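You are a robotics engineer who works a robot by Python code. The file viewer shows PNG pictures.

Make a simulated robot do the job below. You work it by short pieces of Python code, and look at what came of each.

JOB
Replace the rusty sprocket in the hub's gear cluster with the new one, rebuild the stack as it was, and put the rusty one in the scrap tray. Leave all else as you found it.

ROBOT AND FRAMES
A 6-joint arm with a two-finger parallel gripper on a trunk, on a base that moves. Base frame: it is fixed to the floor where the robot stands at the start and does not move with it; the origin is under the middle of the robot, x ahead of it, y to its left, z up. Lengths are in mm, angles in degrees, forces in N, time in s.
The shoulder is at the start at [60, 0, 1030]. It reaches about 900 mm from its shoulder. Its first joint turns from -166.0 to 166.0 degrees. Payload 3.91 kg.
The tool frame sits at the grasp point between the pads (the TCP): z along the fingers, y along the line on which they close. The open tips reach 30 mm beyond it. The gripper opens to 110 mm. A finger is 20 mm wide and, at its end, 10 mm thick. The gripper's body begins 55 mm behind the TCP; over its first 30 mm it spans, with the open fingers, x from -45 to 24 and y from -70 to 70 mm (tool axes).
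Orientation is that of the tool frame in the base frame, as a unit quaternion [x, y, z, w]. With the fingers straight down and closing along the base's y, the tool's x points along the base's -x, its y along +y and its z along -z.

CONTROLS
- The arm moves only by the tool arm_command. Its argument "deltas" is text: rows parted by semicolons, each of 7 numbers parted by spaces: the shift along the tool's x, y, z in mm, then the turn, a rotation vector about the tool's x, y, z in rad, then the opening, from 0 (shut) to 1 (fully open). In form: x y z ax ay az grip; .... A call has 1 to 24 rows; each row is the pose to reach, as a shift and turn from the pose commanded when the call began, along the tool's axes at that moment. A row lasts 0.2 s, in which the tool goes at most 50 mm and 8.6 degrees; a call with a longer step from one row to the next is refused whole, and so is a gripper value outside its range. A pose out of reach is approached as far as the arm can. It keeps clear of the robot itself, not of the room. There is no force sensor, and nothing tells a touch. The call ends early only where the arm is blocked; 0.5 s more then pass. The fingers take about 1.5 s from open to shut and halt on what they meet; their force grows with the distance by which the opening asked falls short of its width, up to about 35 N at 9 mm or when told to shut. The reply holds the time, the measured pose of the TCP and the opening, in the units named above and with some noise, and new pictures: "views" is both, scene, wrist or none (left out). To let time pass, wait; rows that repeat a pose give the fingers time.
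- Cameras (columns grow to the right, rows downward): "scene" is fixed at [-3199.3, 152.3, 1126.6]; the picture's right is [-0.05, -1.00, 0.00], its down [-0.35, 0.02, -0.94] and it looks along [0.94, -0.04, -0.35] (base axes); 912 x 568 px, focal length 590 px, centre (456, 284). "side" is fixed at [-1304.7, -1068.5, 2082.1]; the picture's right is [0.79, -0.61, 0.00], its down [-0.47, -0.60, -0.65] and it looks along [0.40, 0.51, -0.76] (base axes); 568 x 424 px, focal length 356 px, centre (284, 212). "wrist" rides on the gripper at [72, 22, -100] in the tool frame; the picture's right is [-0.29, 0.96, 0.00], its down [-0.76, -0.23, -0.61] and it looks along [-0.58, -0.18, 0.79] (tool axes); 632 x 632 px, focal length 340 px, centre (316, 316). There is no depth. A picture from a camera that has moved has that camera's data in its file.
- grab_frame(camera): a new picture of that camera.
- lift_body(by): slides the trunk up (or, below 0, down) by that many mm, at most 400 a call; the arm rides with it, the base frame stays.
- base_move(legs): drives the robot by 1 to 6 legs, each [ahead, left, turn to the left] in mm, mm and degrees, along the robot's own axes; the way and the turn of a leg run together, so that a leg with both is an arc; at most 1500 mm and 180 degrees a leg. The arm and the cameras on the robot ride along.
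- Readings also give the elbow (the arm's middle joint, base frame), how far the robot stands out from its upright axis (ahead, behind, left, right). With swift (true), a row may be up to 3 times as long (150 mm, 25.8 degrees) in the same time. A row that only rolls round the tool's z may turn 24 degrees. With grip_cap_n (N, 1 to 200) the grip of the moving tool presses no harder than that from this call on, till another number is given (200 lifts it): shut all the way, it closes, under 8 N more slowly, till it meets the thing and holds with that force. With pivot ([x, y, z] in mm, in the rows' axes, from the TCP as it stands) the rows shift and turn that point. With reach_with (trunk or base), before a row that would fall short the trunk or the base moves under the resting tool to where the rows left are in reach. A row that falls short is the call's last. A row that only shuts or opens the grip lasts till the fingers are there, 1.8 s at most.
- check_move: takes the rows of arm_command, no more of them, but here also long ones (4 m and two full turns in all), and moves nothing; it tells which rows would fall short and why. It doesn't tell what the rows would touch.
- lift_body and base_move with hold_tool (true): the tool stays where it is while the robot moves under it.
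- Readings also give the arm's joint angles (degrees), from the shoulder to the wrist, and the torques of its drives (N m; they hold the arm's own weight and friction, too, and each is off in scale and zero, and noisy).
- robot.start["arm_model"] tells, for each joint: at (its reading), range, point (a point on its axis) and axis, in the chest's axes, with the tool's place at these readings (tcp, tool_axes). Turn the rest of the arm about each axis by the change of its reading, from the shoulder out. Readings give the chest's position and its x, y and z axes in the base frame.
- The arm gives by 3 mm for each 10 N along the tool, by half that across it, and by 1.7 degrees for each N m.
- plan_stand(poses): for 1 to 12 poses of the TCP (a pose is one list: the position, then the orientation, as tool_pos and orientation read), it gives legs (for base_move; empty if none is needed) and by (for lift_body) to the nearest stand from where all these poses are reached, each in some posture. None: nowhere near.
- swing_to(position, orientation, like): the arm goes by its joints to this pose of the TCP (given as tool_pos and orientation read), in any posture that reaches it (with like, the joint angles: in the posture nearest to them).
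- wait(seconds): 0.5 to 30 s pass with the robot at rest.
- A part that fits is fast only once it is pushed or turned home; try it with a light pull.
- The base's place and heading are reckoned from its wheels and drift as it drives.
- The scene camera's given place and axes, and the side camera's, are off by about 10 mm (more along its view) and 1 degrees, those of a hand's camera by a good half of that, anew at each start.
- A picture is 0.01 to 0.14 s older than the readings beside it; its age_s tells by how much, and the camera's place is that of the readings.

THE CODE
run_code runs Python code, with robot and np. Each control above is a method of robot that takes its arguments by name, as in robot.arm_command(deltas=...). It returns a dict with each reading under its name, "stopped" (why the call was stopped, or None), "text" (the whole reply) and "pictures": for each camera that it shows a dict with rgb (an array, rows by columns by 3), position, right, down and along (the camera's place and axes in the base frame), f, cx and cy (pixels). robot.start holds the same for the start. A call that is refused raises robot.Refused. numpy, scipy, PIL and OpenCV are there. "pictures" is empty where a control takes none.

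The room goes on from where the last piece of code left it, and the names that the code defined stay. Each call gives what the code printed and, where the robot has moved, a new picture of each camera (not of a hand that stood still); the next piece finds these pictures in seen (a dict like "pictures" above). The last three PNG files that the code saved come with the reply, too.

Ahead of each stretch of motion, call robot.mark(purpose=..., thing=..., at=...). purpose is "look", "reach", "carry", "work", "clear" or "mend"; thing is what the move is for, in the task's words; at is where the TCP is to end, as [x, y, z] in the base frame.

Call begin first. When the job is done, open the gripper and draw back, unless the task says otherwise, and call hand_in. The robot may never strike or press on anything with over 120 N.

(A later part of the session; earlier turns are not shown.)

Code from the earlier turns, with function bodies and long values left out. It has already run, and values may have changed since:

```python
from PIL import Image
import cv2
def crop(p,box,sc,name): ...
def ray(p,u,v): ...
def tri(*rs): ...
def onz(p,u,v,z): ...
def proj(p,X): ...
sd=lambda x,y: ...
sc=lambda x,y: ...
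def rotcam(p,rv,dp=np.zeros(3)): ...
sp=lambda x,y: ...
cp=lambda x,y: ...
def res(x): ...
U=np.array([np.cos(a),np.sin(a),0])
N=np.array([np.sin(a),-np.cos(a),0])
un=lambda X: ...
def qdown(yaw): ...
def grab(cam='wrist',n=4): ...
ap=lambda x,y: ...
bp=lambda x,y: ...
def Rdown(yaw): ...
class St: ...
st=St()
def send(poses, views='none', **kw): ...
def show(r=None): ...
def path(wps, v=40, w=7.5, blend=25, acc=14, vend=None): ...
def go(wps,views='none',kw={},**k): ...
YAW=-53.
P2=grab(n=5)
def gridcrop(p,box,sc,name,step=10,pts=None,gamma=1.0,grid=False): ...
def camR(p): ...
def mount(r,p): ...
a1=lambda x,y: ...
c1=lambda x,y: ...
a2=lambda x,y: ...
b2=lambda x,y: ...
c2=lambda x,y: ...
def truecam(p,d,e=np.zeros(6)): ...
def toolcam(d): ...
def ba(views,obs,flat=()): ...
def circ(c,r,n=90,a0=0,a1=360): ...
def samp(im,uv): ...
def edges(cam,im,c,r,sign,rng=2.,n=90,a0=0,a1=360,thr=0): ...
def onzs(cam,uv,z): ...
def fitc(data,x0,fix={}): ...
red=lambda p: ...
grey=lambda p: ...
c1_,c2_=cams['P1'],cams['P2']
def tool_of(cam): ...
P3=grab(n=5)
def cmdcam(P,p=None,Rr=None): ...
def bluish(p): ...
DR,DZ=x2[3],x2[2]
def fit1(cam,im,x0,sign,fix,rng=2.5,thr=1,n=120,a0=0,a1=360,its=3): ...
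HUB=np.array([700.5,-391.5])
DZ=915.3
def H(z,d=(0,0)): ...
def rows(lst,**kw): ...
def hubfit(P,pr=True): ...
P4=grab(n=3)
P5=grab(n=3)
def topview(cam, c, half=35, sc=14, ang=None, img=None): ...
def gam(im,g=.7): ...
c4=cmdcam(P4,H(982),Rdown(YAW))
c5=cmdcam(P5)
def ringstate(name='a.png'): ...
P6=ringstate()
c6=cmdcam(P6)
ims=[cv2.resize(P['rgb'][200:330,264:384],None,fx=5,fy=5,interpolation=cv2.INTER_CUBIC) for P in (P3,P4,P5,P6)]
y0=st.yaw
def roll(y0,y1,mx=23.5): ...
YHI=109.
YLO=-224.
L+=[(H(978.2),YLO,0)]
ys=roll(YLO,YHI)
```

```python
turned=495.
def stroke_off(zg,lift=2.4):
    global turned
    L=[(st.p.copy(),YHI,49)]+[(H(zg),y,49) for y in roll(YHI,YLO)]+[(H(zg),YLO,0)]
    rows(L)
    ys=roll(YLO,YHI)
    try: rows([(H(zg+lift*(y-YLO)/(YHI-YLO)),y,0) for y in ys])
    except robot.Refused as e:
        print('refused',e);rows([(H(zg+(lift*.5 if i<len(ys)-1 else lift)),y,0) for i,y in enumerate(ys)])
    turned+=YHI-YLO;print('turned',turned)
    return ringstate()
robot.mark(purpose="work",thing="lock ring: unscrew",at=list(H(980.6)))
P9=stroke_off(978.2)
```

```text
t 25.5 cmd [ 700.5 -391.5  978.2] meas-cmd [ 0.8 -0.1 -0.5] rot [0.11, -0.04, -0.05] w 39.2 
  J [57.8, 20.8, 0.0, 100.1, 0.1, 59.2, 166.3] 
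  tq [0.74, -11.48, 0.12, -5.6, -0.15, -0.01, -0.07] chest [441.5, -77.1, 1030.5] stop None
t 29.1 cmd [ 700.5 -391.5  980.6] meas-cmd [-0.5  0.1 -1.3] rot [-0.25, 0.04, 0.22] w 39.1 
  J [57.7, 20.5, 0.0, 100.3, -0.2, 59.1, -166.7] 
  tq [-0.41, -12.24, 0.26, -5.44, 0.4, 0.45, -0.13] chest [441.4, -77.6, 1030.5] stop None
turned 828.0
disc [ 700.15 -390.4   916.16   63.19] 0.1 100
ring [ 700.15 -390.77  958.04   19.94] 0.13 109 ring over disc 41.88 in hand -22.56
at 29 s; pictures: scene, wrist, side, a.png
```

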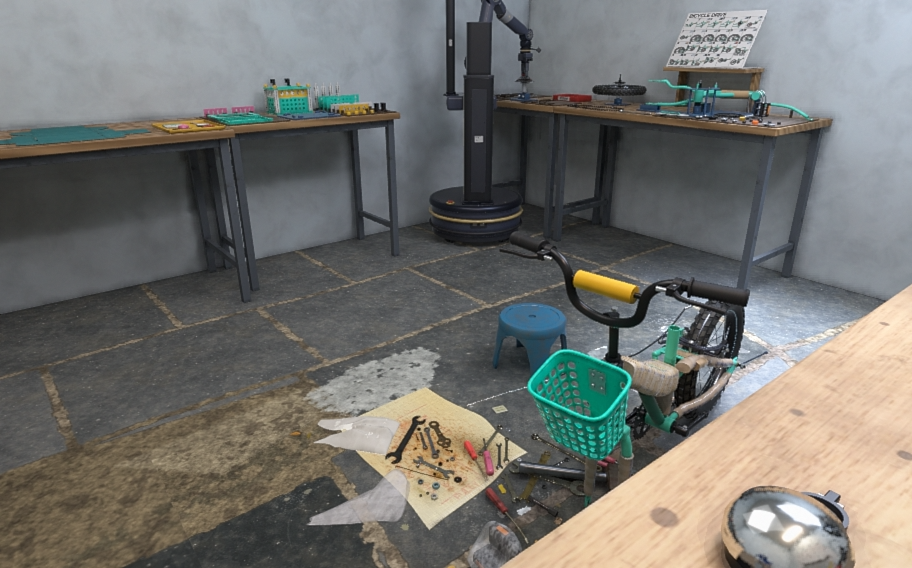

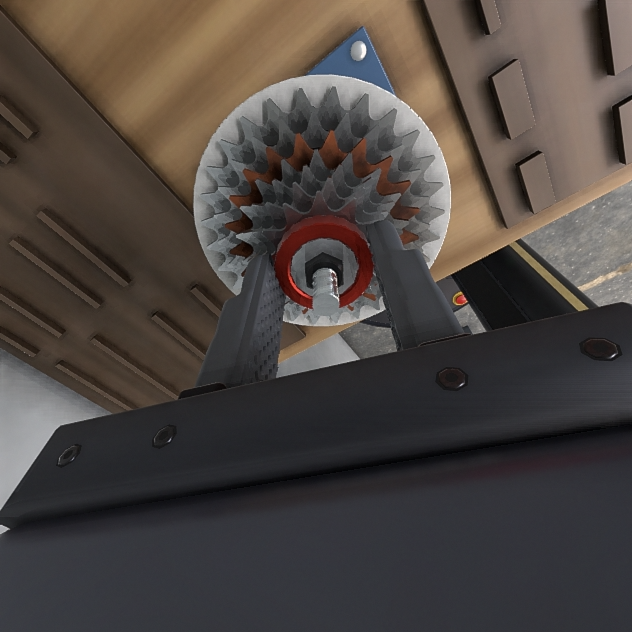

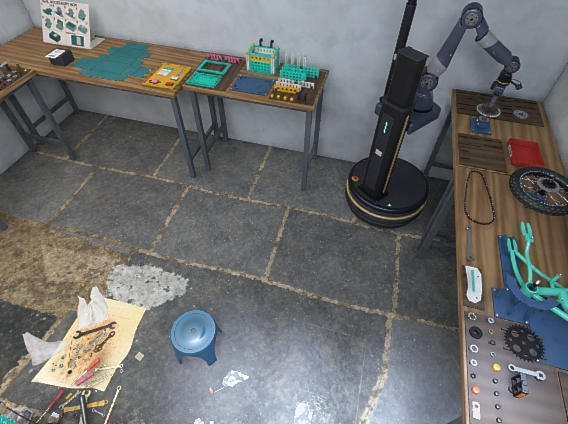

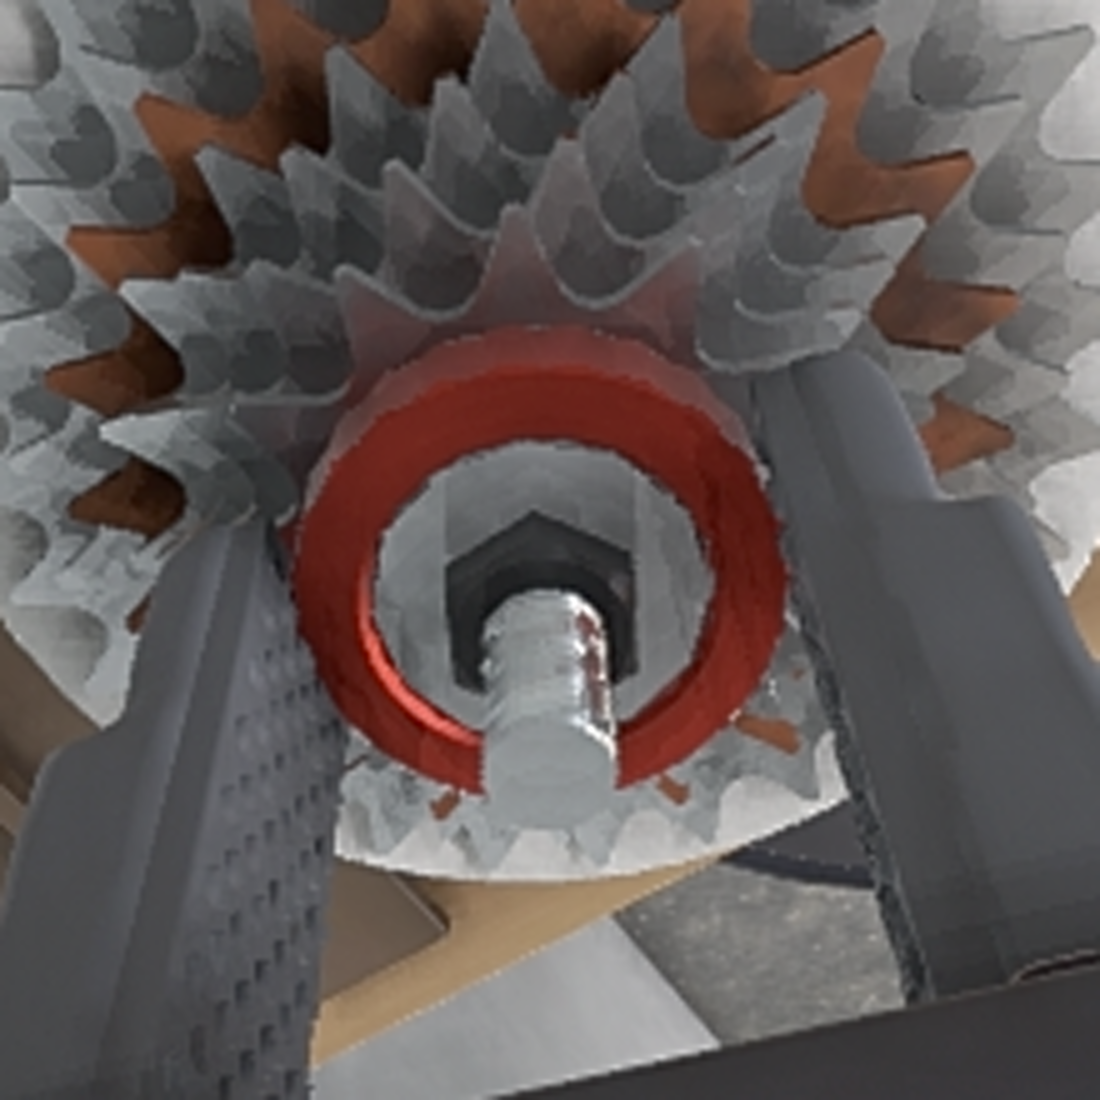

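```python
robot.mark(purpose="work",thing="lock ring: unscrew",at=list(H(982.2)))
P10=stroke_off(979.0,3.2)
```

```text
t 34.1 cmd [ 700.5 -391.5  979. ] meas-cmd [-0.2 -1.  -0.5] rot [0.26, 0.02, 0.06] w 39.4 
  J [57.9, 20.8, 0.0, 100.1, 0.1, 59.5, 166.1] 
  tq [1.11, -11.92, 0.2, -7.11, -0.29, -0.32, -0.03] chest [441.5, -77.0, 1030.5] stop None
t 37.8 cmd [ 700.5 -391.5  982.2] meas-cmd [ 1.  -0.4 -3.6] rot [-0.0, -0.0, 0.22] w 39.7 
  J [57.8, 20.5, 0.0, 100.3, 0.0, 59.3, -167.0] 
  tq [0.96, -15.35, 0.12, -9.18, 0.14, 0.0, -0.03] chest [441.6, -77.6, 1030.4] stop None
turned 1161.0
disc [ 700.39 -391.42  917.66   63.19] 0.1 101
ring [ 700.46 -391.58  960.4    19.94] 0.12 110 ring over disc 42.74 in hand -21.80
at 38 s; pictures: scene, wrist, side, a.png
```

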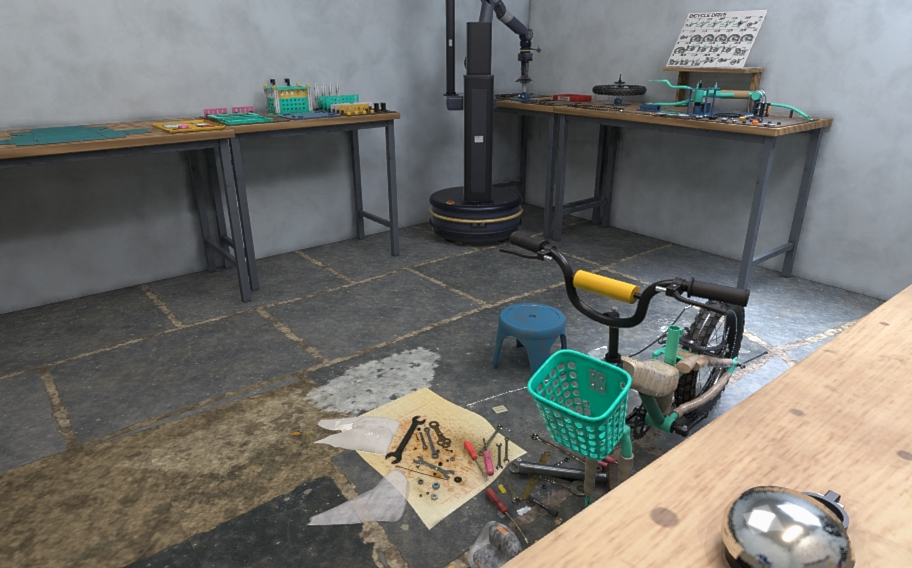

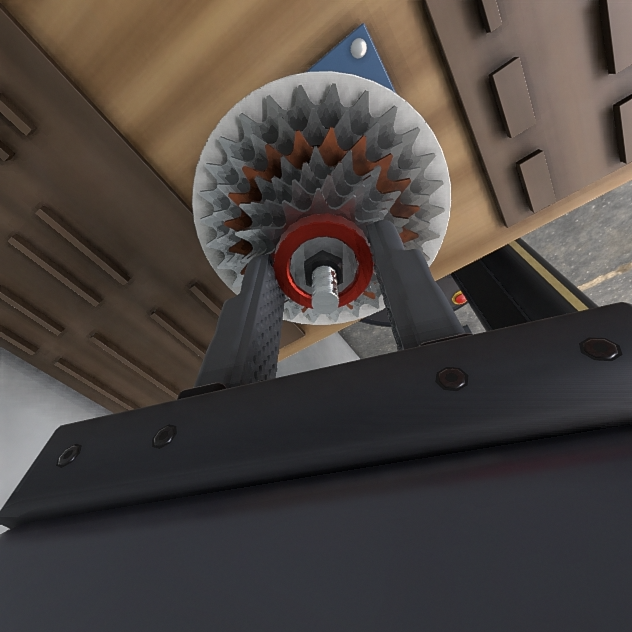

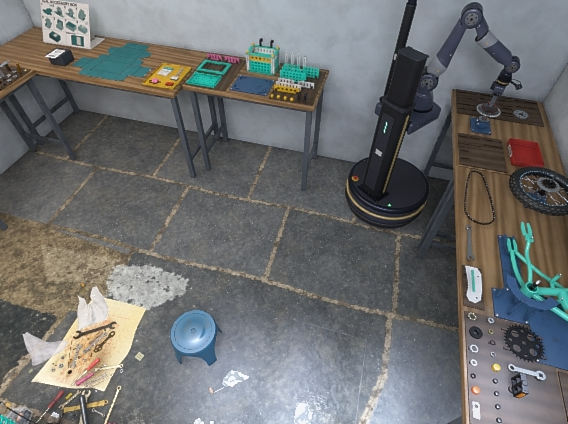

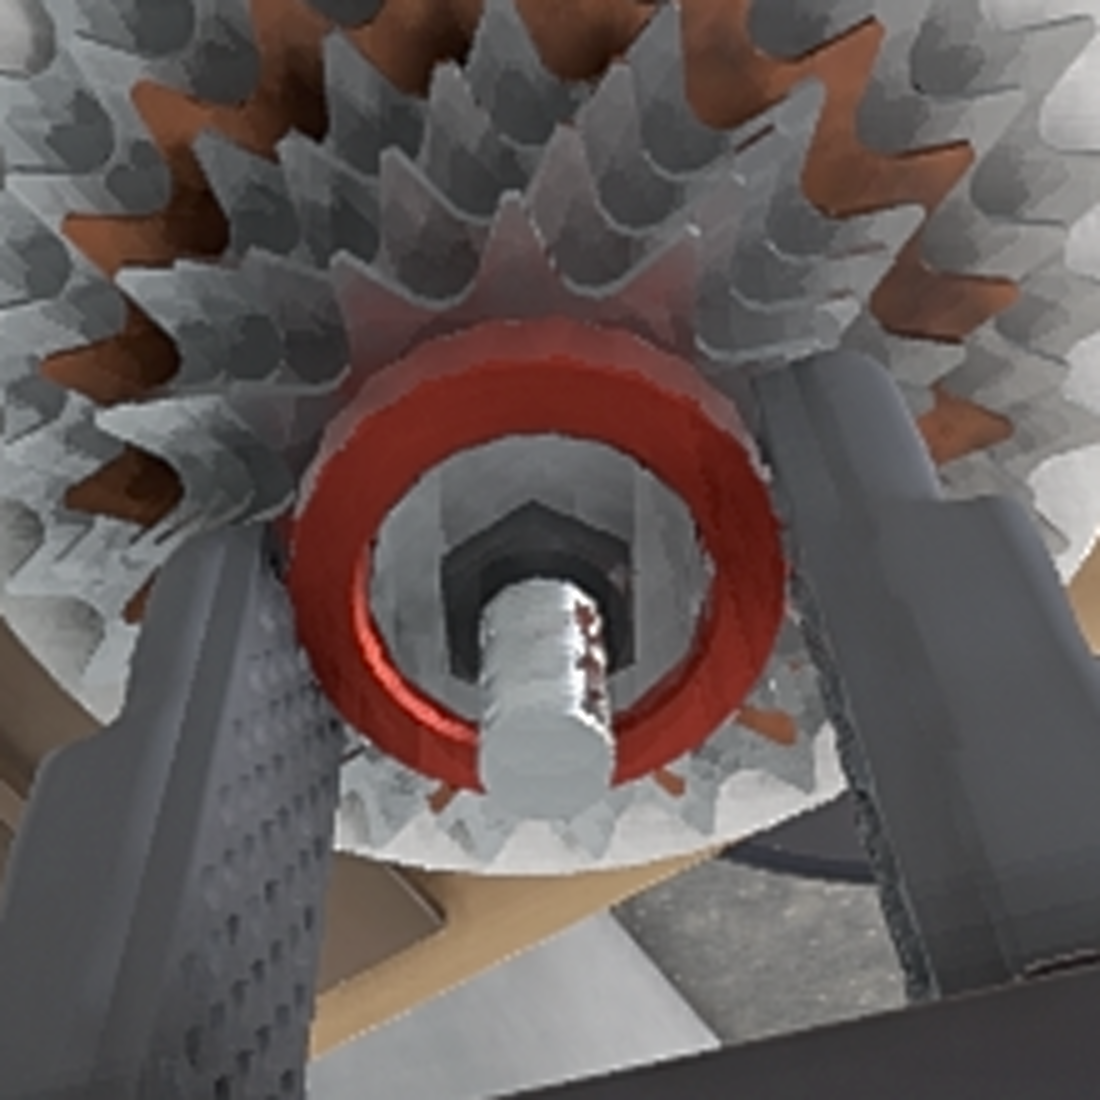

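```python
robot.mark(purpose="work",thing="lock ring: unscrew",at=list(H(983.2)))
P11=stroke_off(980.0,3.2)
```

```text
t 42.7 cmd [ 700.5 -391.5  980. ] meas-cmd [-0.7  0.   1.3] rot [0.0, 0.0, -0.05] w 39.6 
  J [57.8, 20.5, 0.0, 100.1, 0.0, 59.5, 166.3] 
  tq [0.34, -11.01, 0.1, -5.7, 0.08, -0.04, -0.01] chest [441.3, -77.2, 1030.5] stop None
t 46.3 cmd [ 700.5 -391.5  983.2] meas-cmd [-0.5 -0.3 -0.4] rot [-0.0, -0.0, 0.47] w 39.6 
  J [57.8, 20.3, 0.0, 99.9, 0.0, 59.9, -167.1] 
  tq [0.55, -11.04, 0.07, -5.5, -0.14, 0.04, -0.05] chest [441.5, -77.3, 1030.5] stop None
turned 1494.0
disc [ 700.56 -390.71  915.2    63.19] 0.08 101
ring [ 700.26 -391.    960.27   19.94] 0.11 113 ring over disc 45.07 in hand -22.93
at 46 s; pictures: scene, wrist, side, a.png
```

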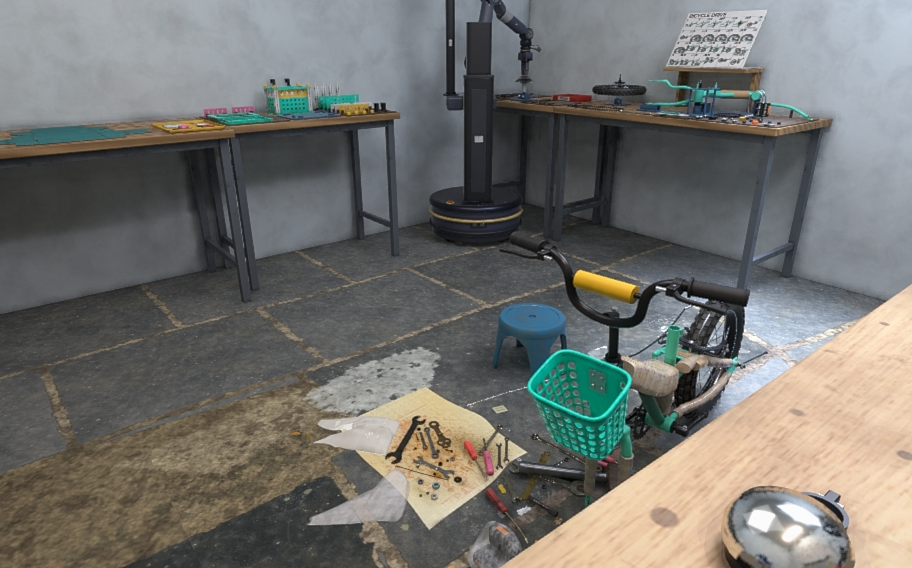

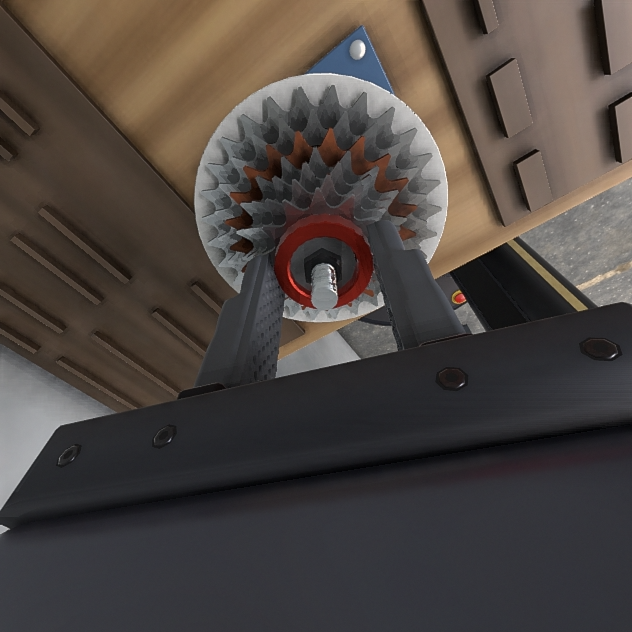

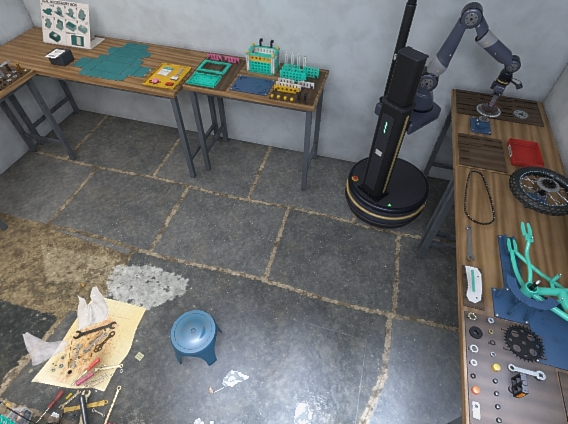

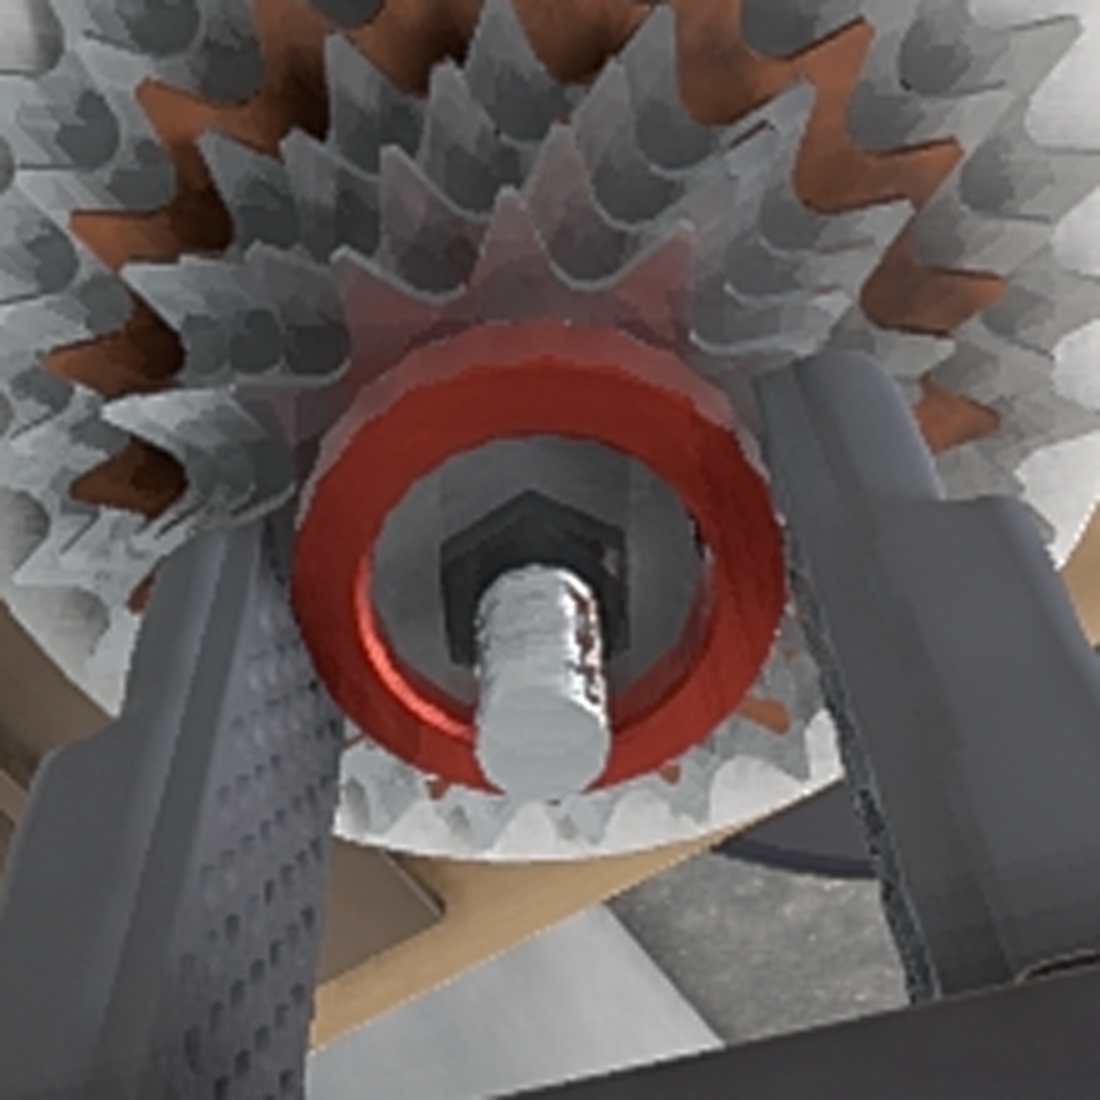

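```python
def fixcam(P,p,yaw):
    cc=cmdcam(P,np.array(p,float),Rdown(yaw))
    f,e,uv=fit1(cc,bluish(P),[*HUB,DZ,DR],-1,{3:DR},4,2.5,its=5)
    cc['position']=cc['position']-(f[:3]-np.r_[HUB,DZ]);return cc
K2=fixcam(P2,[692,-388,1040],YAW);K3=fixcam(P3,[700.73,-392.05,979.47],YAW);K5=fixcam(P5,H(980),YAW+45);K11=fixcam(P11,H(983.2),109)
K1=dict(c1_);K1['position']=c1_['position']+[1.3,.3,-1.25]
def UN(u,n,z): return u*U+n*N+np.array([0,0,z])
def benchview(cam,u0,u1,n0,n1,z,sc,grid=50):
    gu=u0+(np.arange(int((u1-u0)*sc))+.5)/sc;gn=n0+(np.arange(int((n1-n0)*sc))+.5)/sc
    X=gu[None,:,None]*U+gn[:,None,None]*N+np.array([0,0,z]);uv=proj(cam,X).astype(np.float32)-.5
    im=gam(cv2.remap(cam['rgb'],uv[...,0],uv[...,1],cv2.INTER_CUBIC),.7).copy()
    if grid:
        for u in range(int(np.ceil(u0/grid))*grid,int(u1),grid):
            for n in range(int(np.ceil(n0/grid))*grid,int(n1),grid):
                cv2.drawMarker(im,(int((u-u0)*sc),int((n-n0)*sc)),(0,255,0),cv2.MARKER_CROSS,7,1)
            cv2.putText(im,str(u),(int((u-u0)*sc)-12,12),0,.4,(255,255,0),1)
        for n in range(int(np.ceil(n0/grid))*grid,int(n1),grid): cv2.putText(im,str(n),(0,int((n-n0)*sc)+4),0,.4,(255,255,0),1)
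    return im
Image.fromarray(np.hstack([benchview(k,420,720,580,1120,814.3,2) for k in (K11,K2,K5)])).save('a.png')
Image.fromarray(np.hstack([benchview(k,20,240,590,860,814.3,3) for k in (K2,K3,K11)])).save('b.png')
```

```text
at 46 s; pictures: a.png, b.png
```

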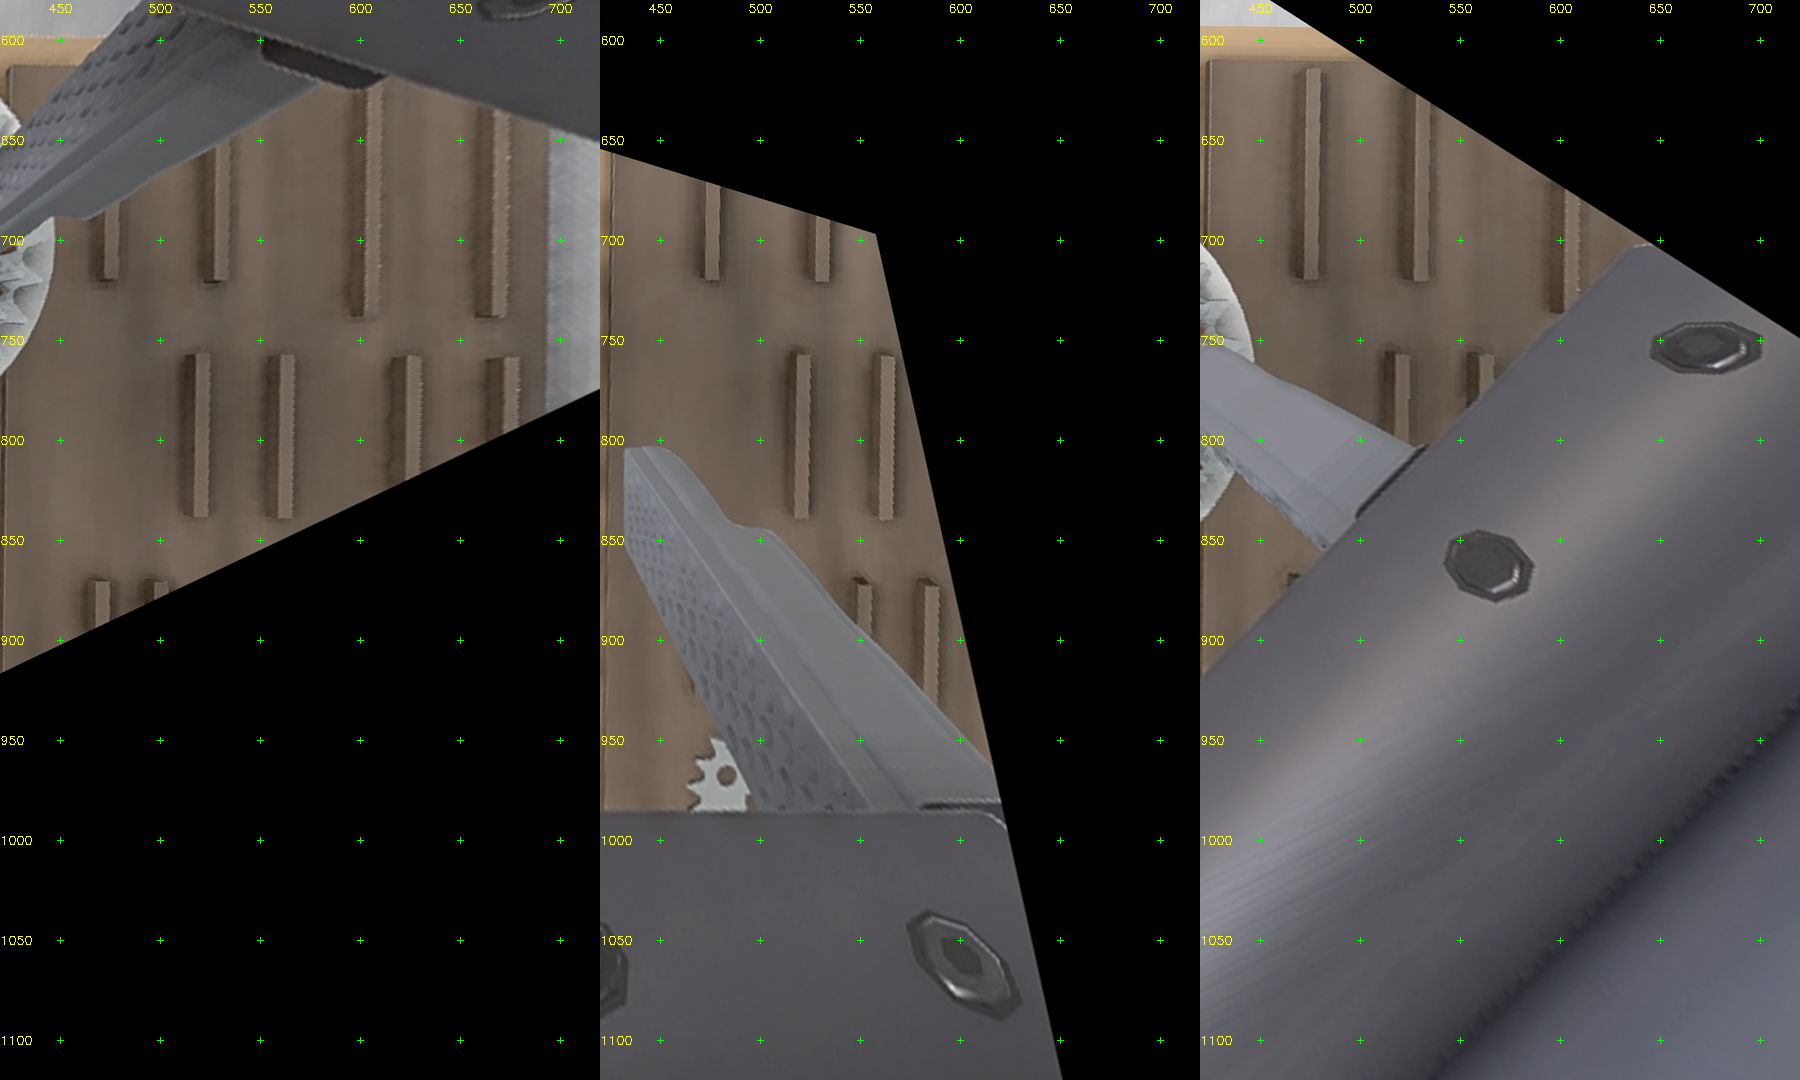

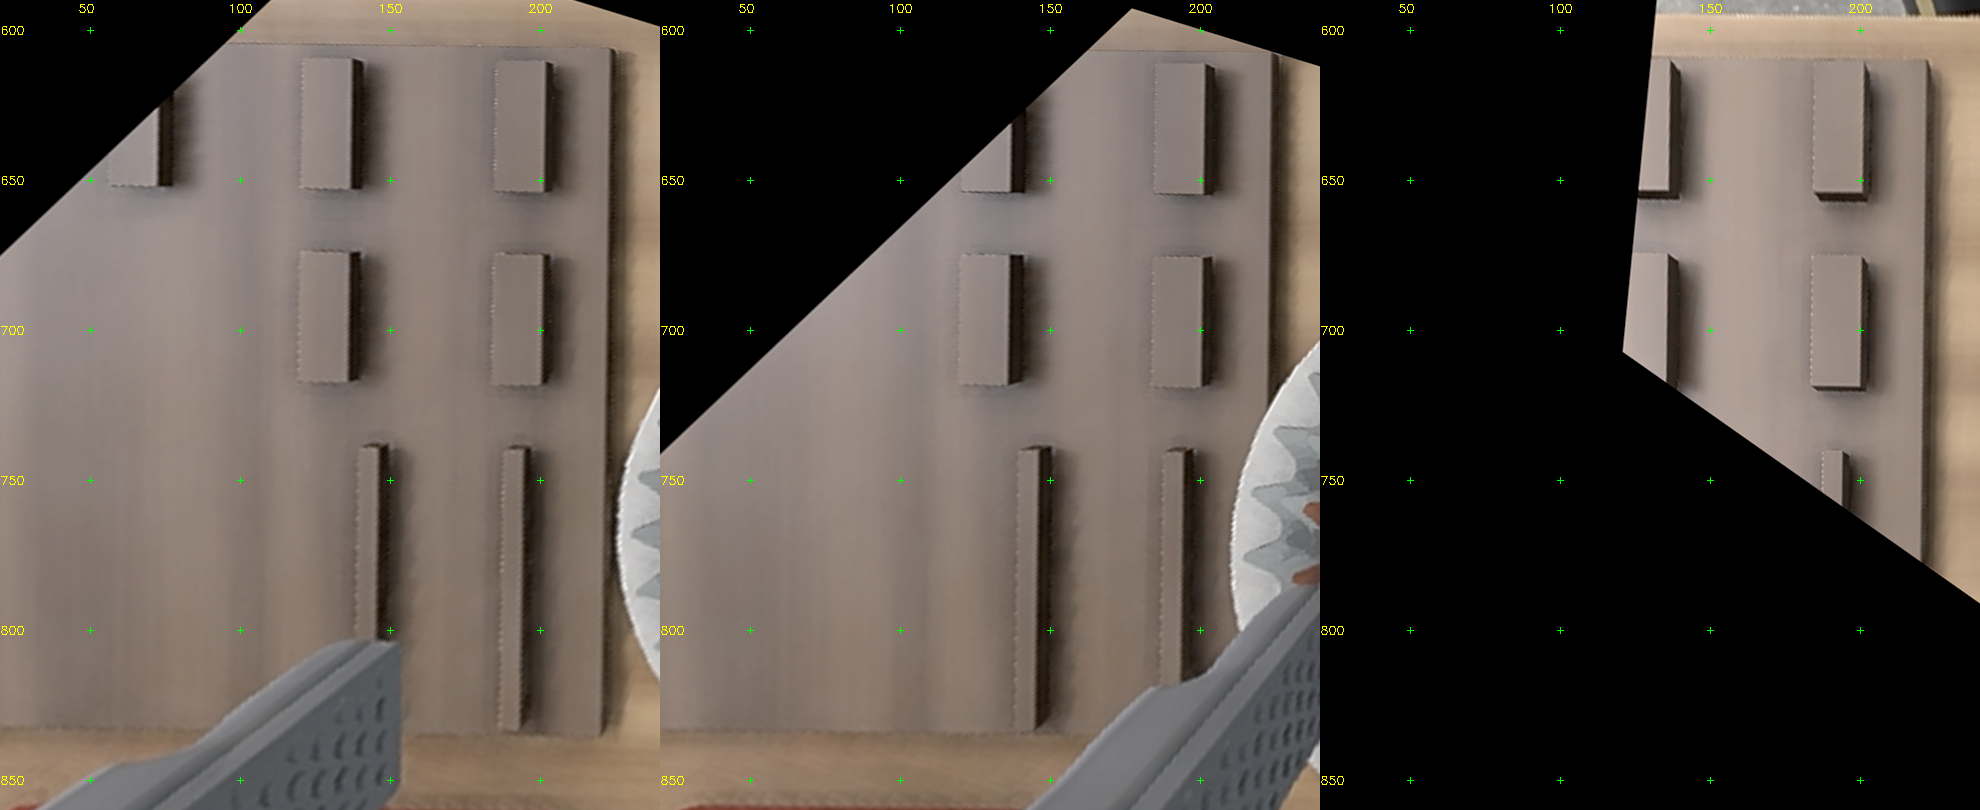

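```python
def handpts(g,held=0):
    def box(x0,x1,y0,y1,z0,z1,s_=8):
        return np.array(np.meshgrid(*[np.linspace(a_,b_,max(2,int((b_-a_)/s_)+1)) for a_,b_ in((x0,x1),(y0,y1),(z0,z1))])).reshape(3,-1).T
    body=np.vstack([box(-45,26,-82,82,-85,-55),box(-50,50,-82,82,-150,-85),box(45,105,-10,55,-135,-80)])
    fing=np.vstack([box(-10,10,g/2,g/2+16,-55,30),box(-10,10,-g/2-16,-g/2,-55,30)])
    return body,fing
def hubdist(X):
    rr=np.hypot(X[:,0]-HUB[0],X[:,1]-HUB[1]);z=X[:,2];d=1e9
    for r_,z0,z1 in ((6,900,982),(18,900,955),(64,908,918),(52,918,923),(46,923,928),(40,928,938),(32,938,947),(40,800,908)):
        d=np.minimum(d,np.hypot(np.maximum(rr-r_,0),np.maximum(np.maximum(z0-z,z-z1),0)))
    return d.min()
def clear(Q,w=50):
    out=[]
    for q in Q:
        b_,f_=handpts(max(q[4],w));Rr=Rdown(q[3]);Xb=q[:3]+Rr.apply(b_);Xf=q[:3]+Rr.apply(f_)
        out.append((round(hubdist(Xb)),round(hubdist(Xf)),round(712-(Xb@U).max())))
    return out
RING=UN(64,715,838.6);YR=5.
wp=[(H(1030),85,0),(UN(150,722,1015),45,0),(RING+[0,0,70],YR+5,0),(RING,YR,0)]
Q=path(wp,blend=[14,70,40],w=8.3,acc=12)
print(len(Q));print(np.c_[[un(q[:3]) for q in Q],Q[:,3],clear(Q,40)])
```

```text
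17
[[ 323.12  734.55  986.5   107.31   60.      3.    295.  ]
 [ 323.12  734.55  994.52  103.2    68.     10.    294.  ]
 [ 323.12  734.55 1007.25   96.67   80.     14.    293.  ]
 [ 323.12  734.55 1022.97   88.6    96.     18.    294.  ]
 [ 303.82  733.15 1028.33   80.54  101.     16.    315.  ]
 [ 268.93  730.62 1025.3    72.48   98.     29.    355.  ]
 [ 234.04  728.09 1022.28   64.42   99.     57.    396.  ]
 [ 199.52  725.59 1018.73   56.36  111.     82.    438.  ]
 [ 168.35  723.28 1010.4    48.29  129.     98.    479.  ]
 [ 141.44  721.24  996.01   40.23  147.    117.    516.  ]
 [ 118.67  719.45  975.71   32.17  148.    135.    537.  ]
 [  98.67  717.82  951.49   24.11  144.    149.    546.  ]
 [  79.    716.22  926.36   16.05  141.    163.    557.  ]
 [  65.37  715.11  890.98    9.18  132.    173.    564.  ]
 [  64.    715.    861.91    6.67  126.    173.    563.  ]
 [  64.    715.    844.43    5.42  121.    172.    562.  ]
 [  64.    715.    838.6     5.    120.    172.    562.  ]]
at 46 s; pictures: none, as the robot has not moved
```

```python
robot.mark(purpose="carry",thing="lock ring to the board",at=list(RING))
wp=[(H(1038),85,0),(UN(150,722,1020),45,0),(RING+[0,0,70],YR+5,0),(RING,YR,0)]
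r=go(wp,blend=[14,70,40],w=8.3,acc=12)
P12=grab(n=3);cc=cmdcam(P12)
f2,e,uv2=fit1(cc,red(P12),[*st.p[:2],st.p[2]-23,20],-1,{3:19.94});print('ring',f2,round(e,2),'in hand',f2[:3]-st.p)
gridcrop(P12,(216,150,436,370),5,'a.png',gamma=.8)
```

```text
t 50.7 cmd [ 481.93 -532.04  838.6 ] meas-cmd [-1.33 -1.76 -0.6 ] rot [0.0, -0.11, 0.27] w 39.6 
  J [92.5, 46.2, 0.0, 89.3, 0.2, 44.5, -97.8] 
  tq [0.15, -17.84, 0.19, -4.18, 0.06, 0.14, -0.03] chest [440.6, -78.2, 1030.3] stop None
ring [ 482.18 -531.94  816.14   19.94] 0.14 in hand [  0.25   0.1  -22.46]
at 51 s; pictures: scene, wrist, side, a.png
```

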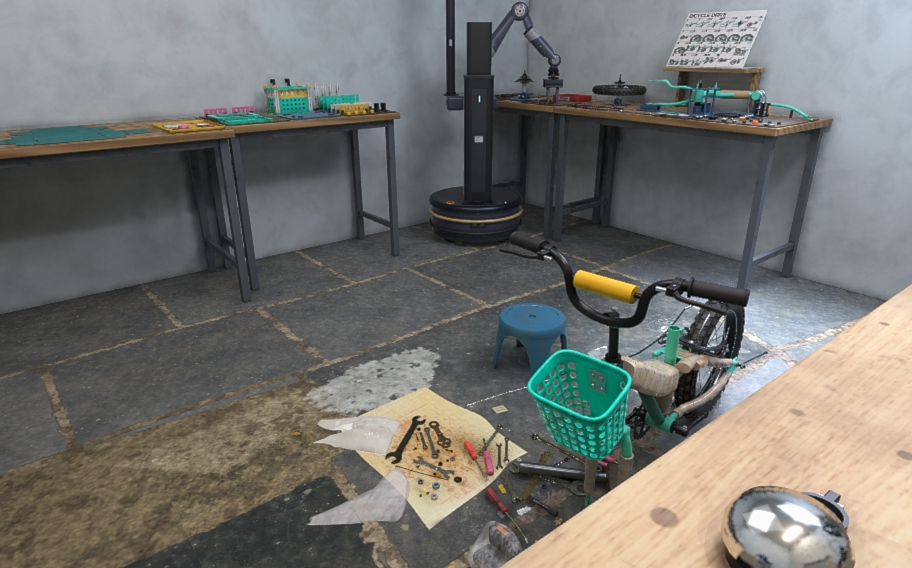

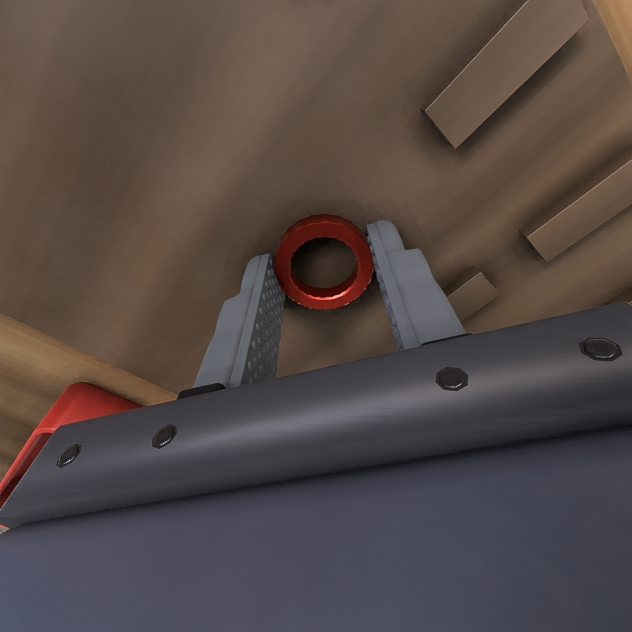

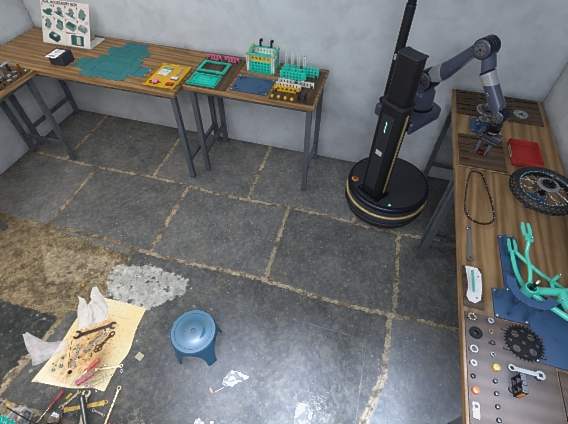

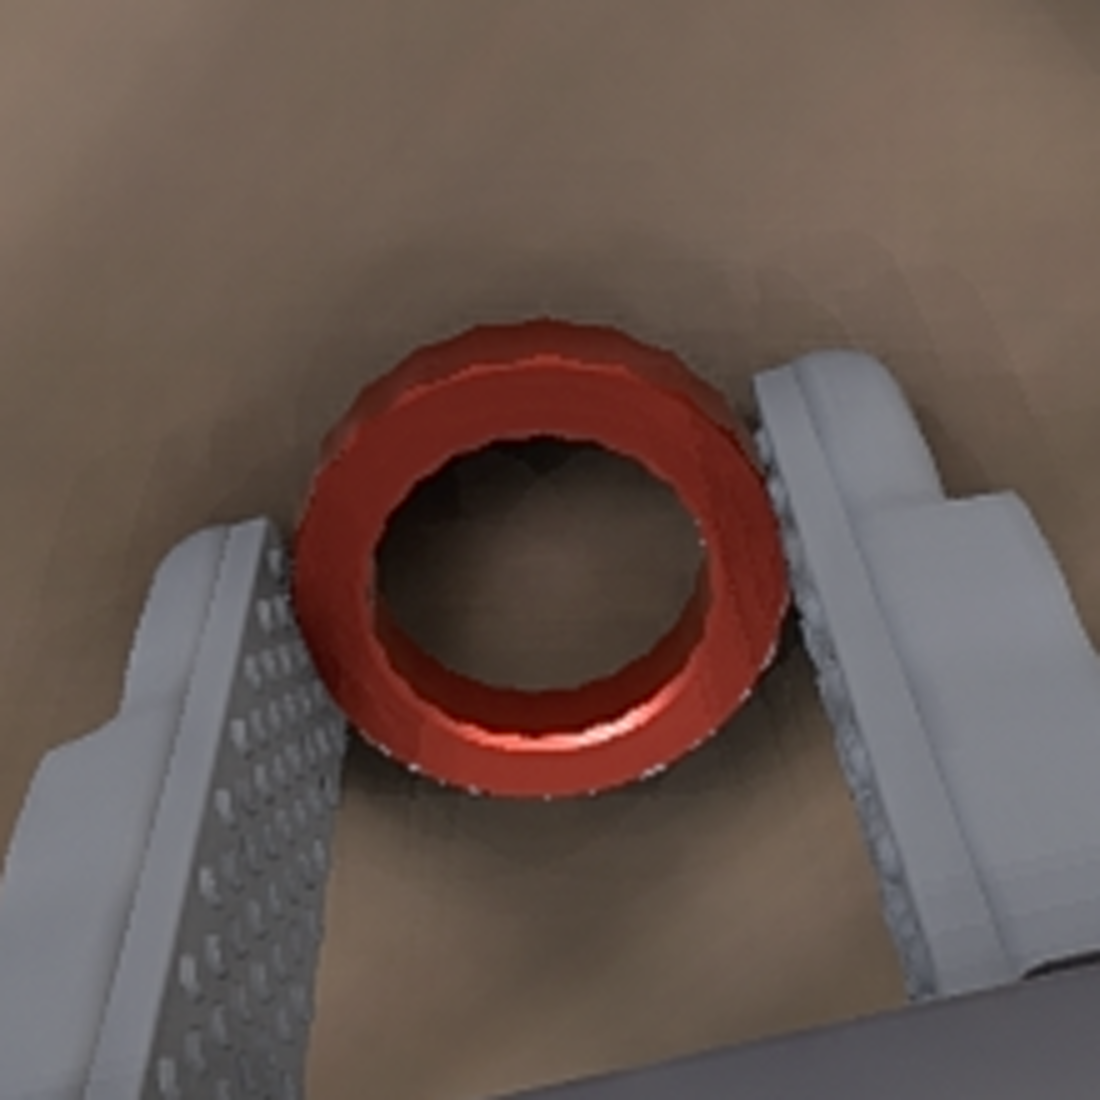

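```python
K12=cmdcam(P12)
Image.fromarray(benchview(K12,20,170,600,740,814.3,7,grid=10)).save('a.png')
```

```text
at 51 s; pictures: a.png
```

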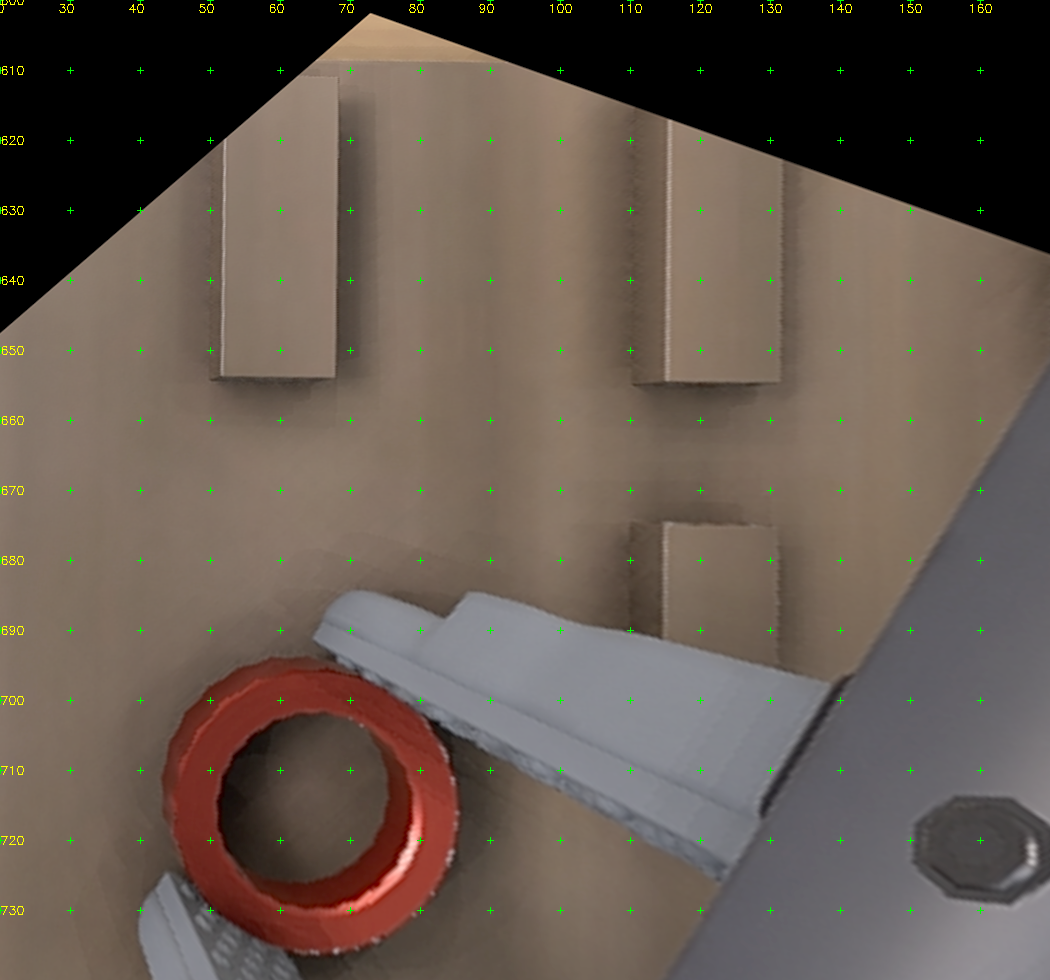

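```python
RING=UN(64,715,835.6)
robot.mark(purpose="carry",thing="lock ring to the board",at=list(RING))
r=rows([(RING,YR,0),(RING,YR,52)])
P13=grab(n=3);cc=cmdcam(P13)
f2,e,uv2=fit1(cc,red(P13),[*st.p[:2],st.p[2]-23,20],-1,{3:19.94});print('ring',f2,round(e,2),'in hand',f2[:3]-st.p)
Image.fromarray(benchview(cc,20,170,600,740,811,7,grid=10)).save('a.png')
gridcrop(P13,(216,150,436,370),5,'b.png',gamma=.8,pts=[((0,255,0),uv2)])
```

```text
t 51.4 cmd [ 481.93 -532.04  835.6 ] meas-cmd [-0.03 -0.06  2.  ] rot [0.01, -0.23, 0.27] w 52.0 
  J [92.6, 46.5, 0.0, 89.3, 0.2, 44.3, -97.9] 
  tq [0.79, -16.81, 0.04, -3.21, 0.07, 0.35, -0.08] chest [440.6, -78.2, 1030.3] stop None
ring [ 482.43 -531.32  813.33   19.94] 0.11 in hand [  0.5    0.72 -22.27]
at 51 s; pictures: scene, wrist, side, a.png, b.png
```

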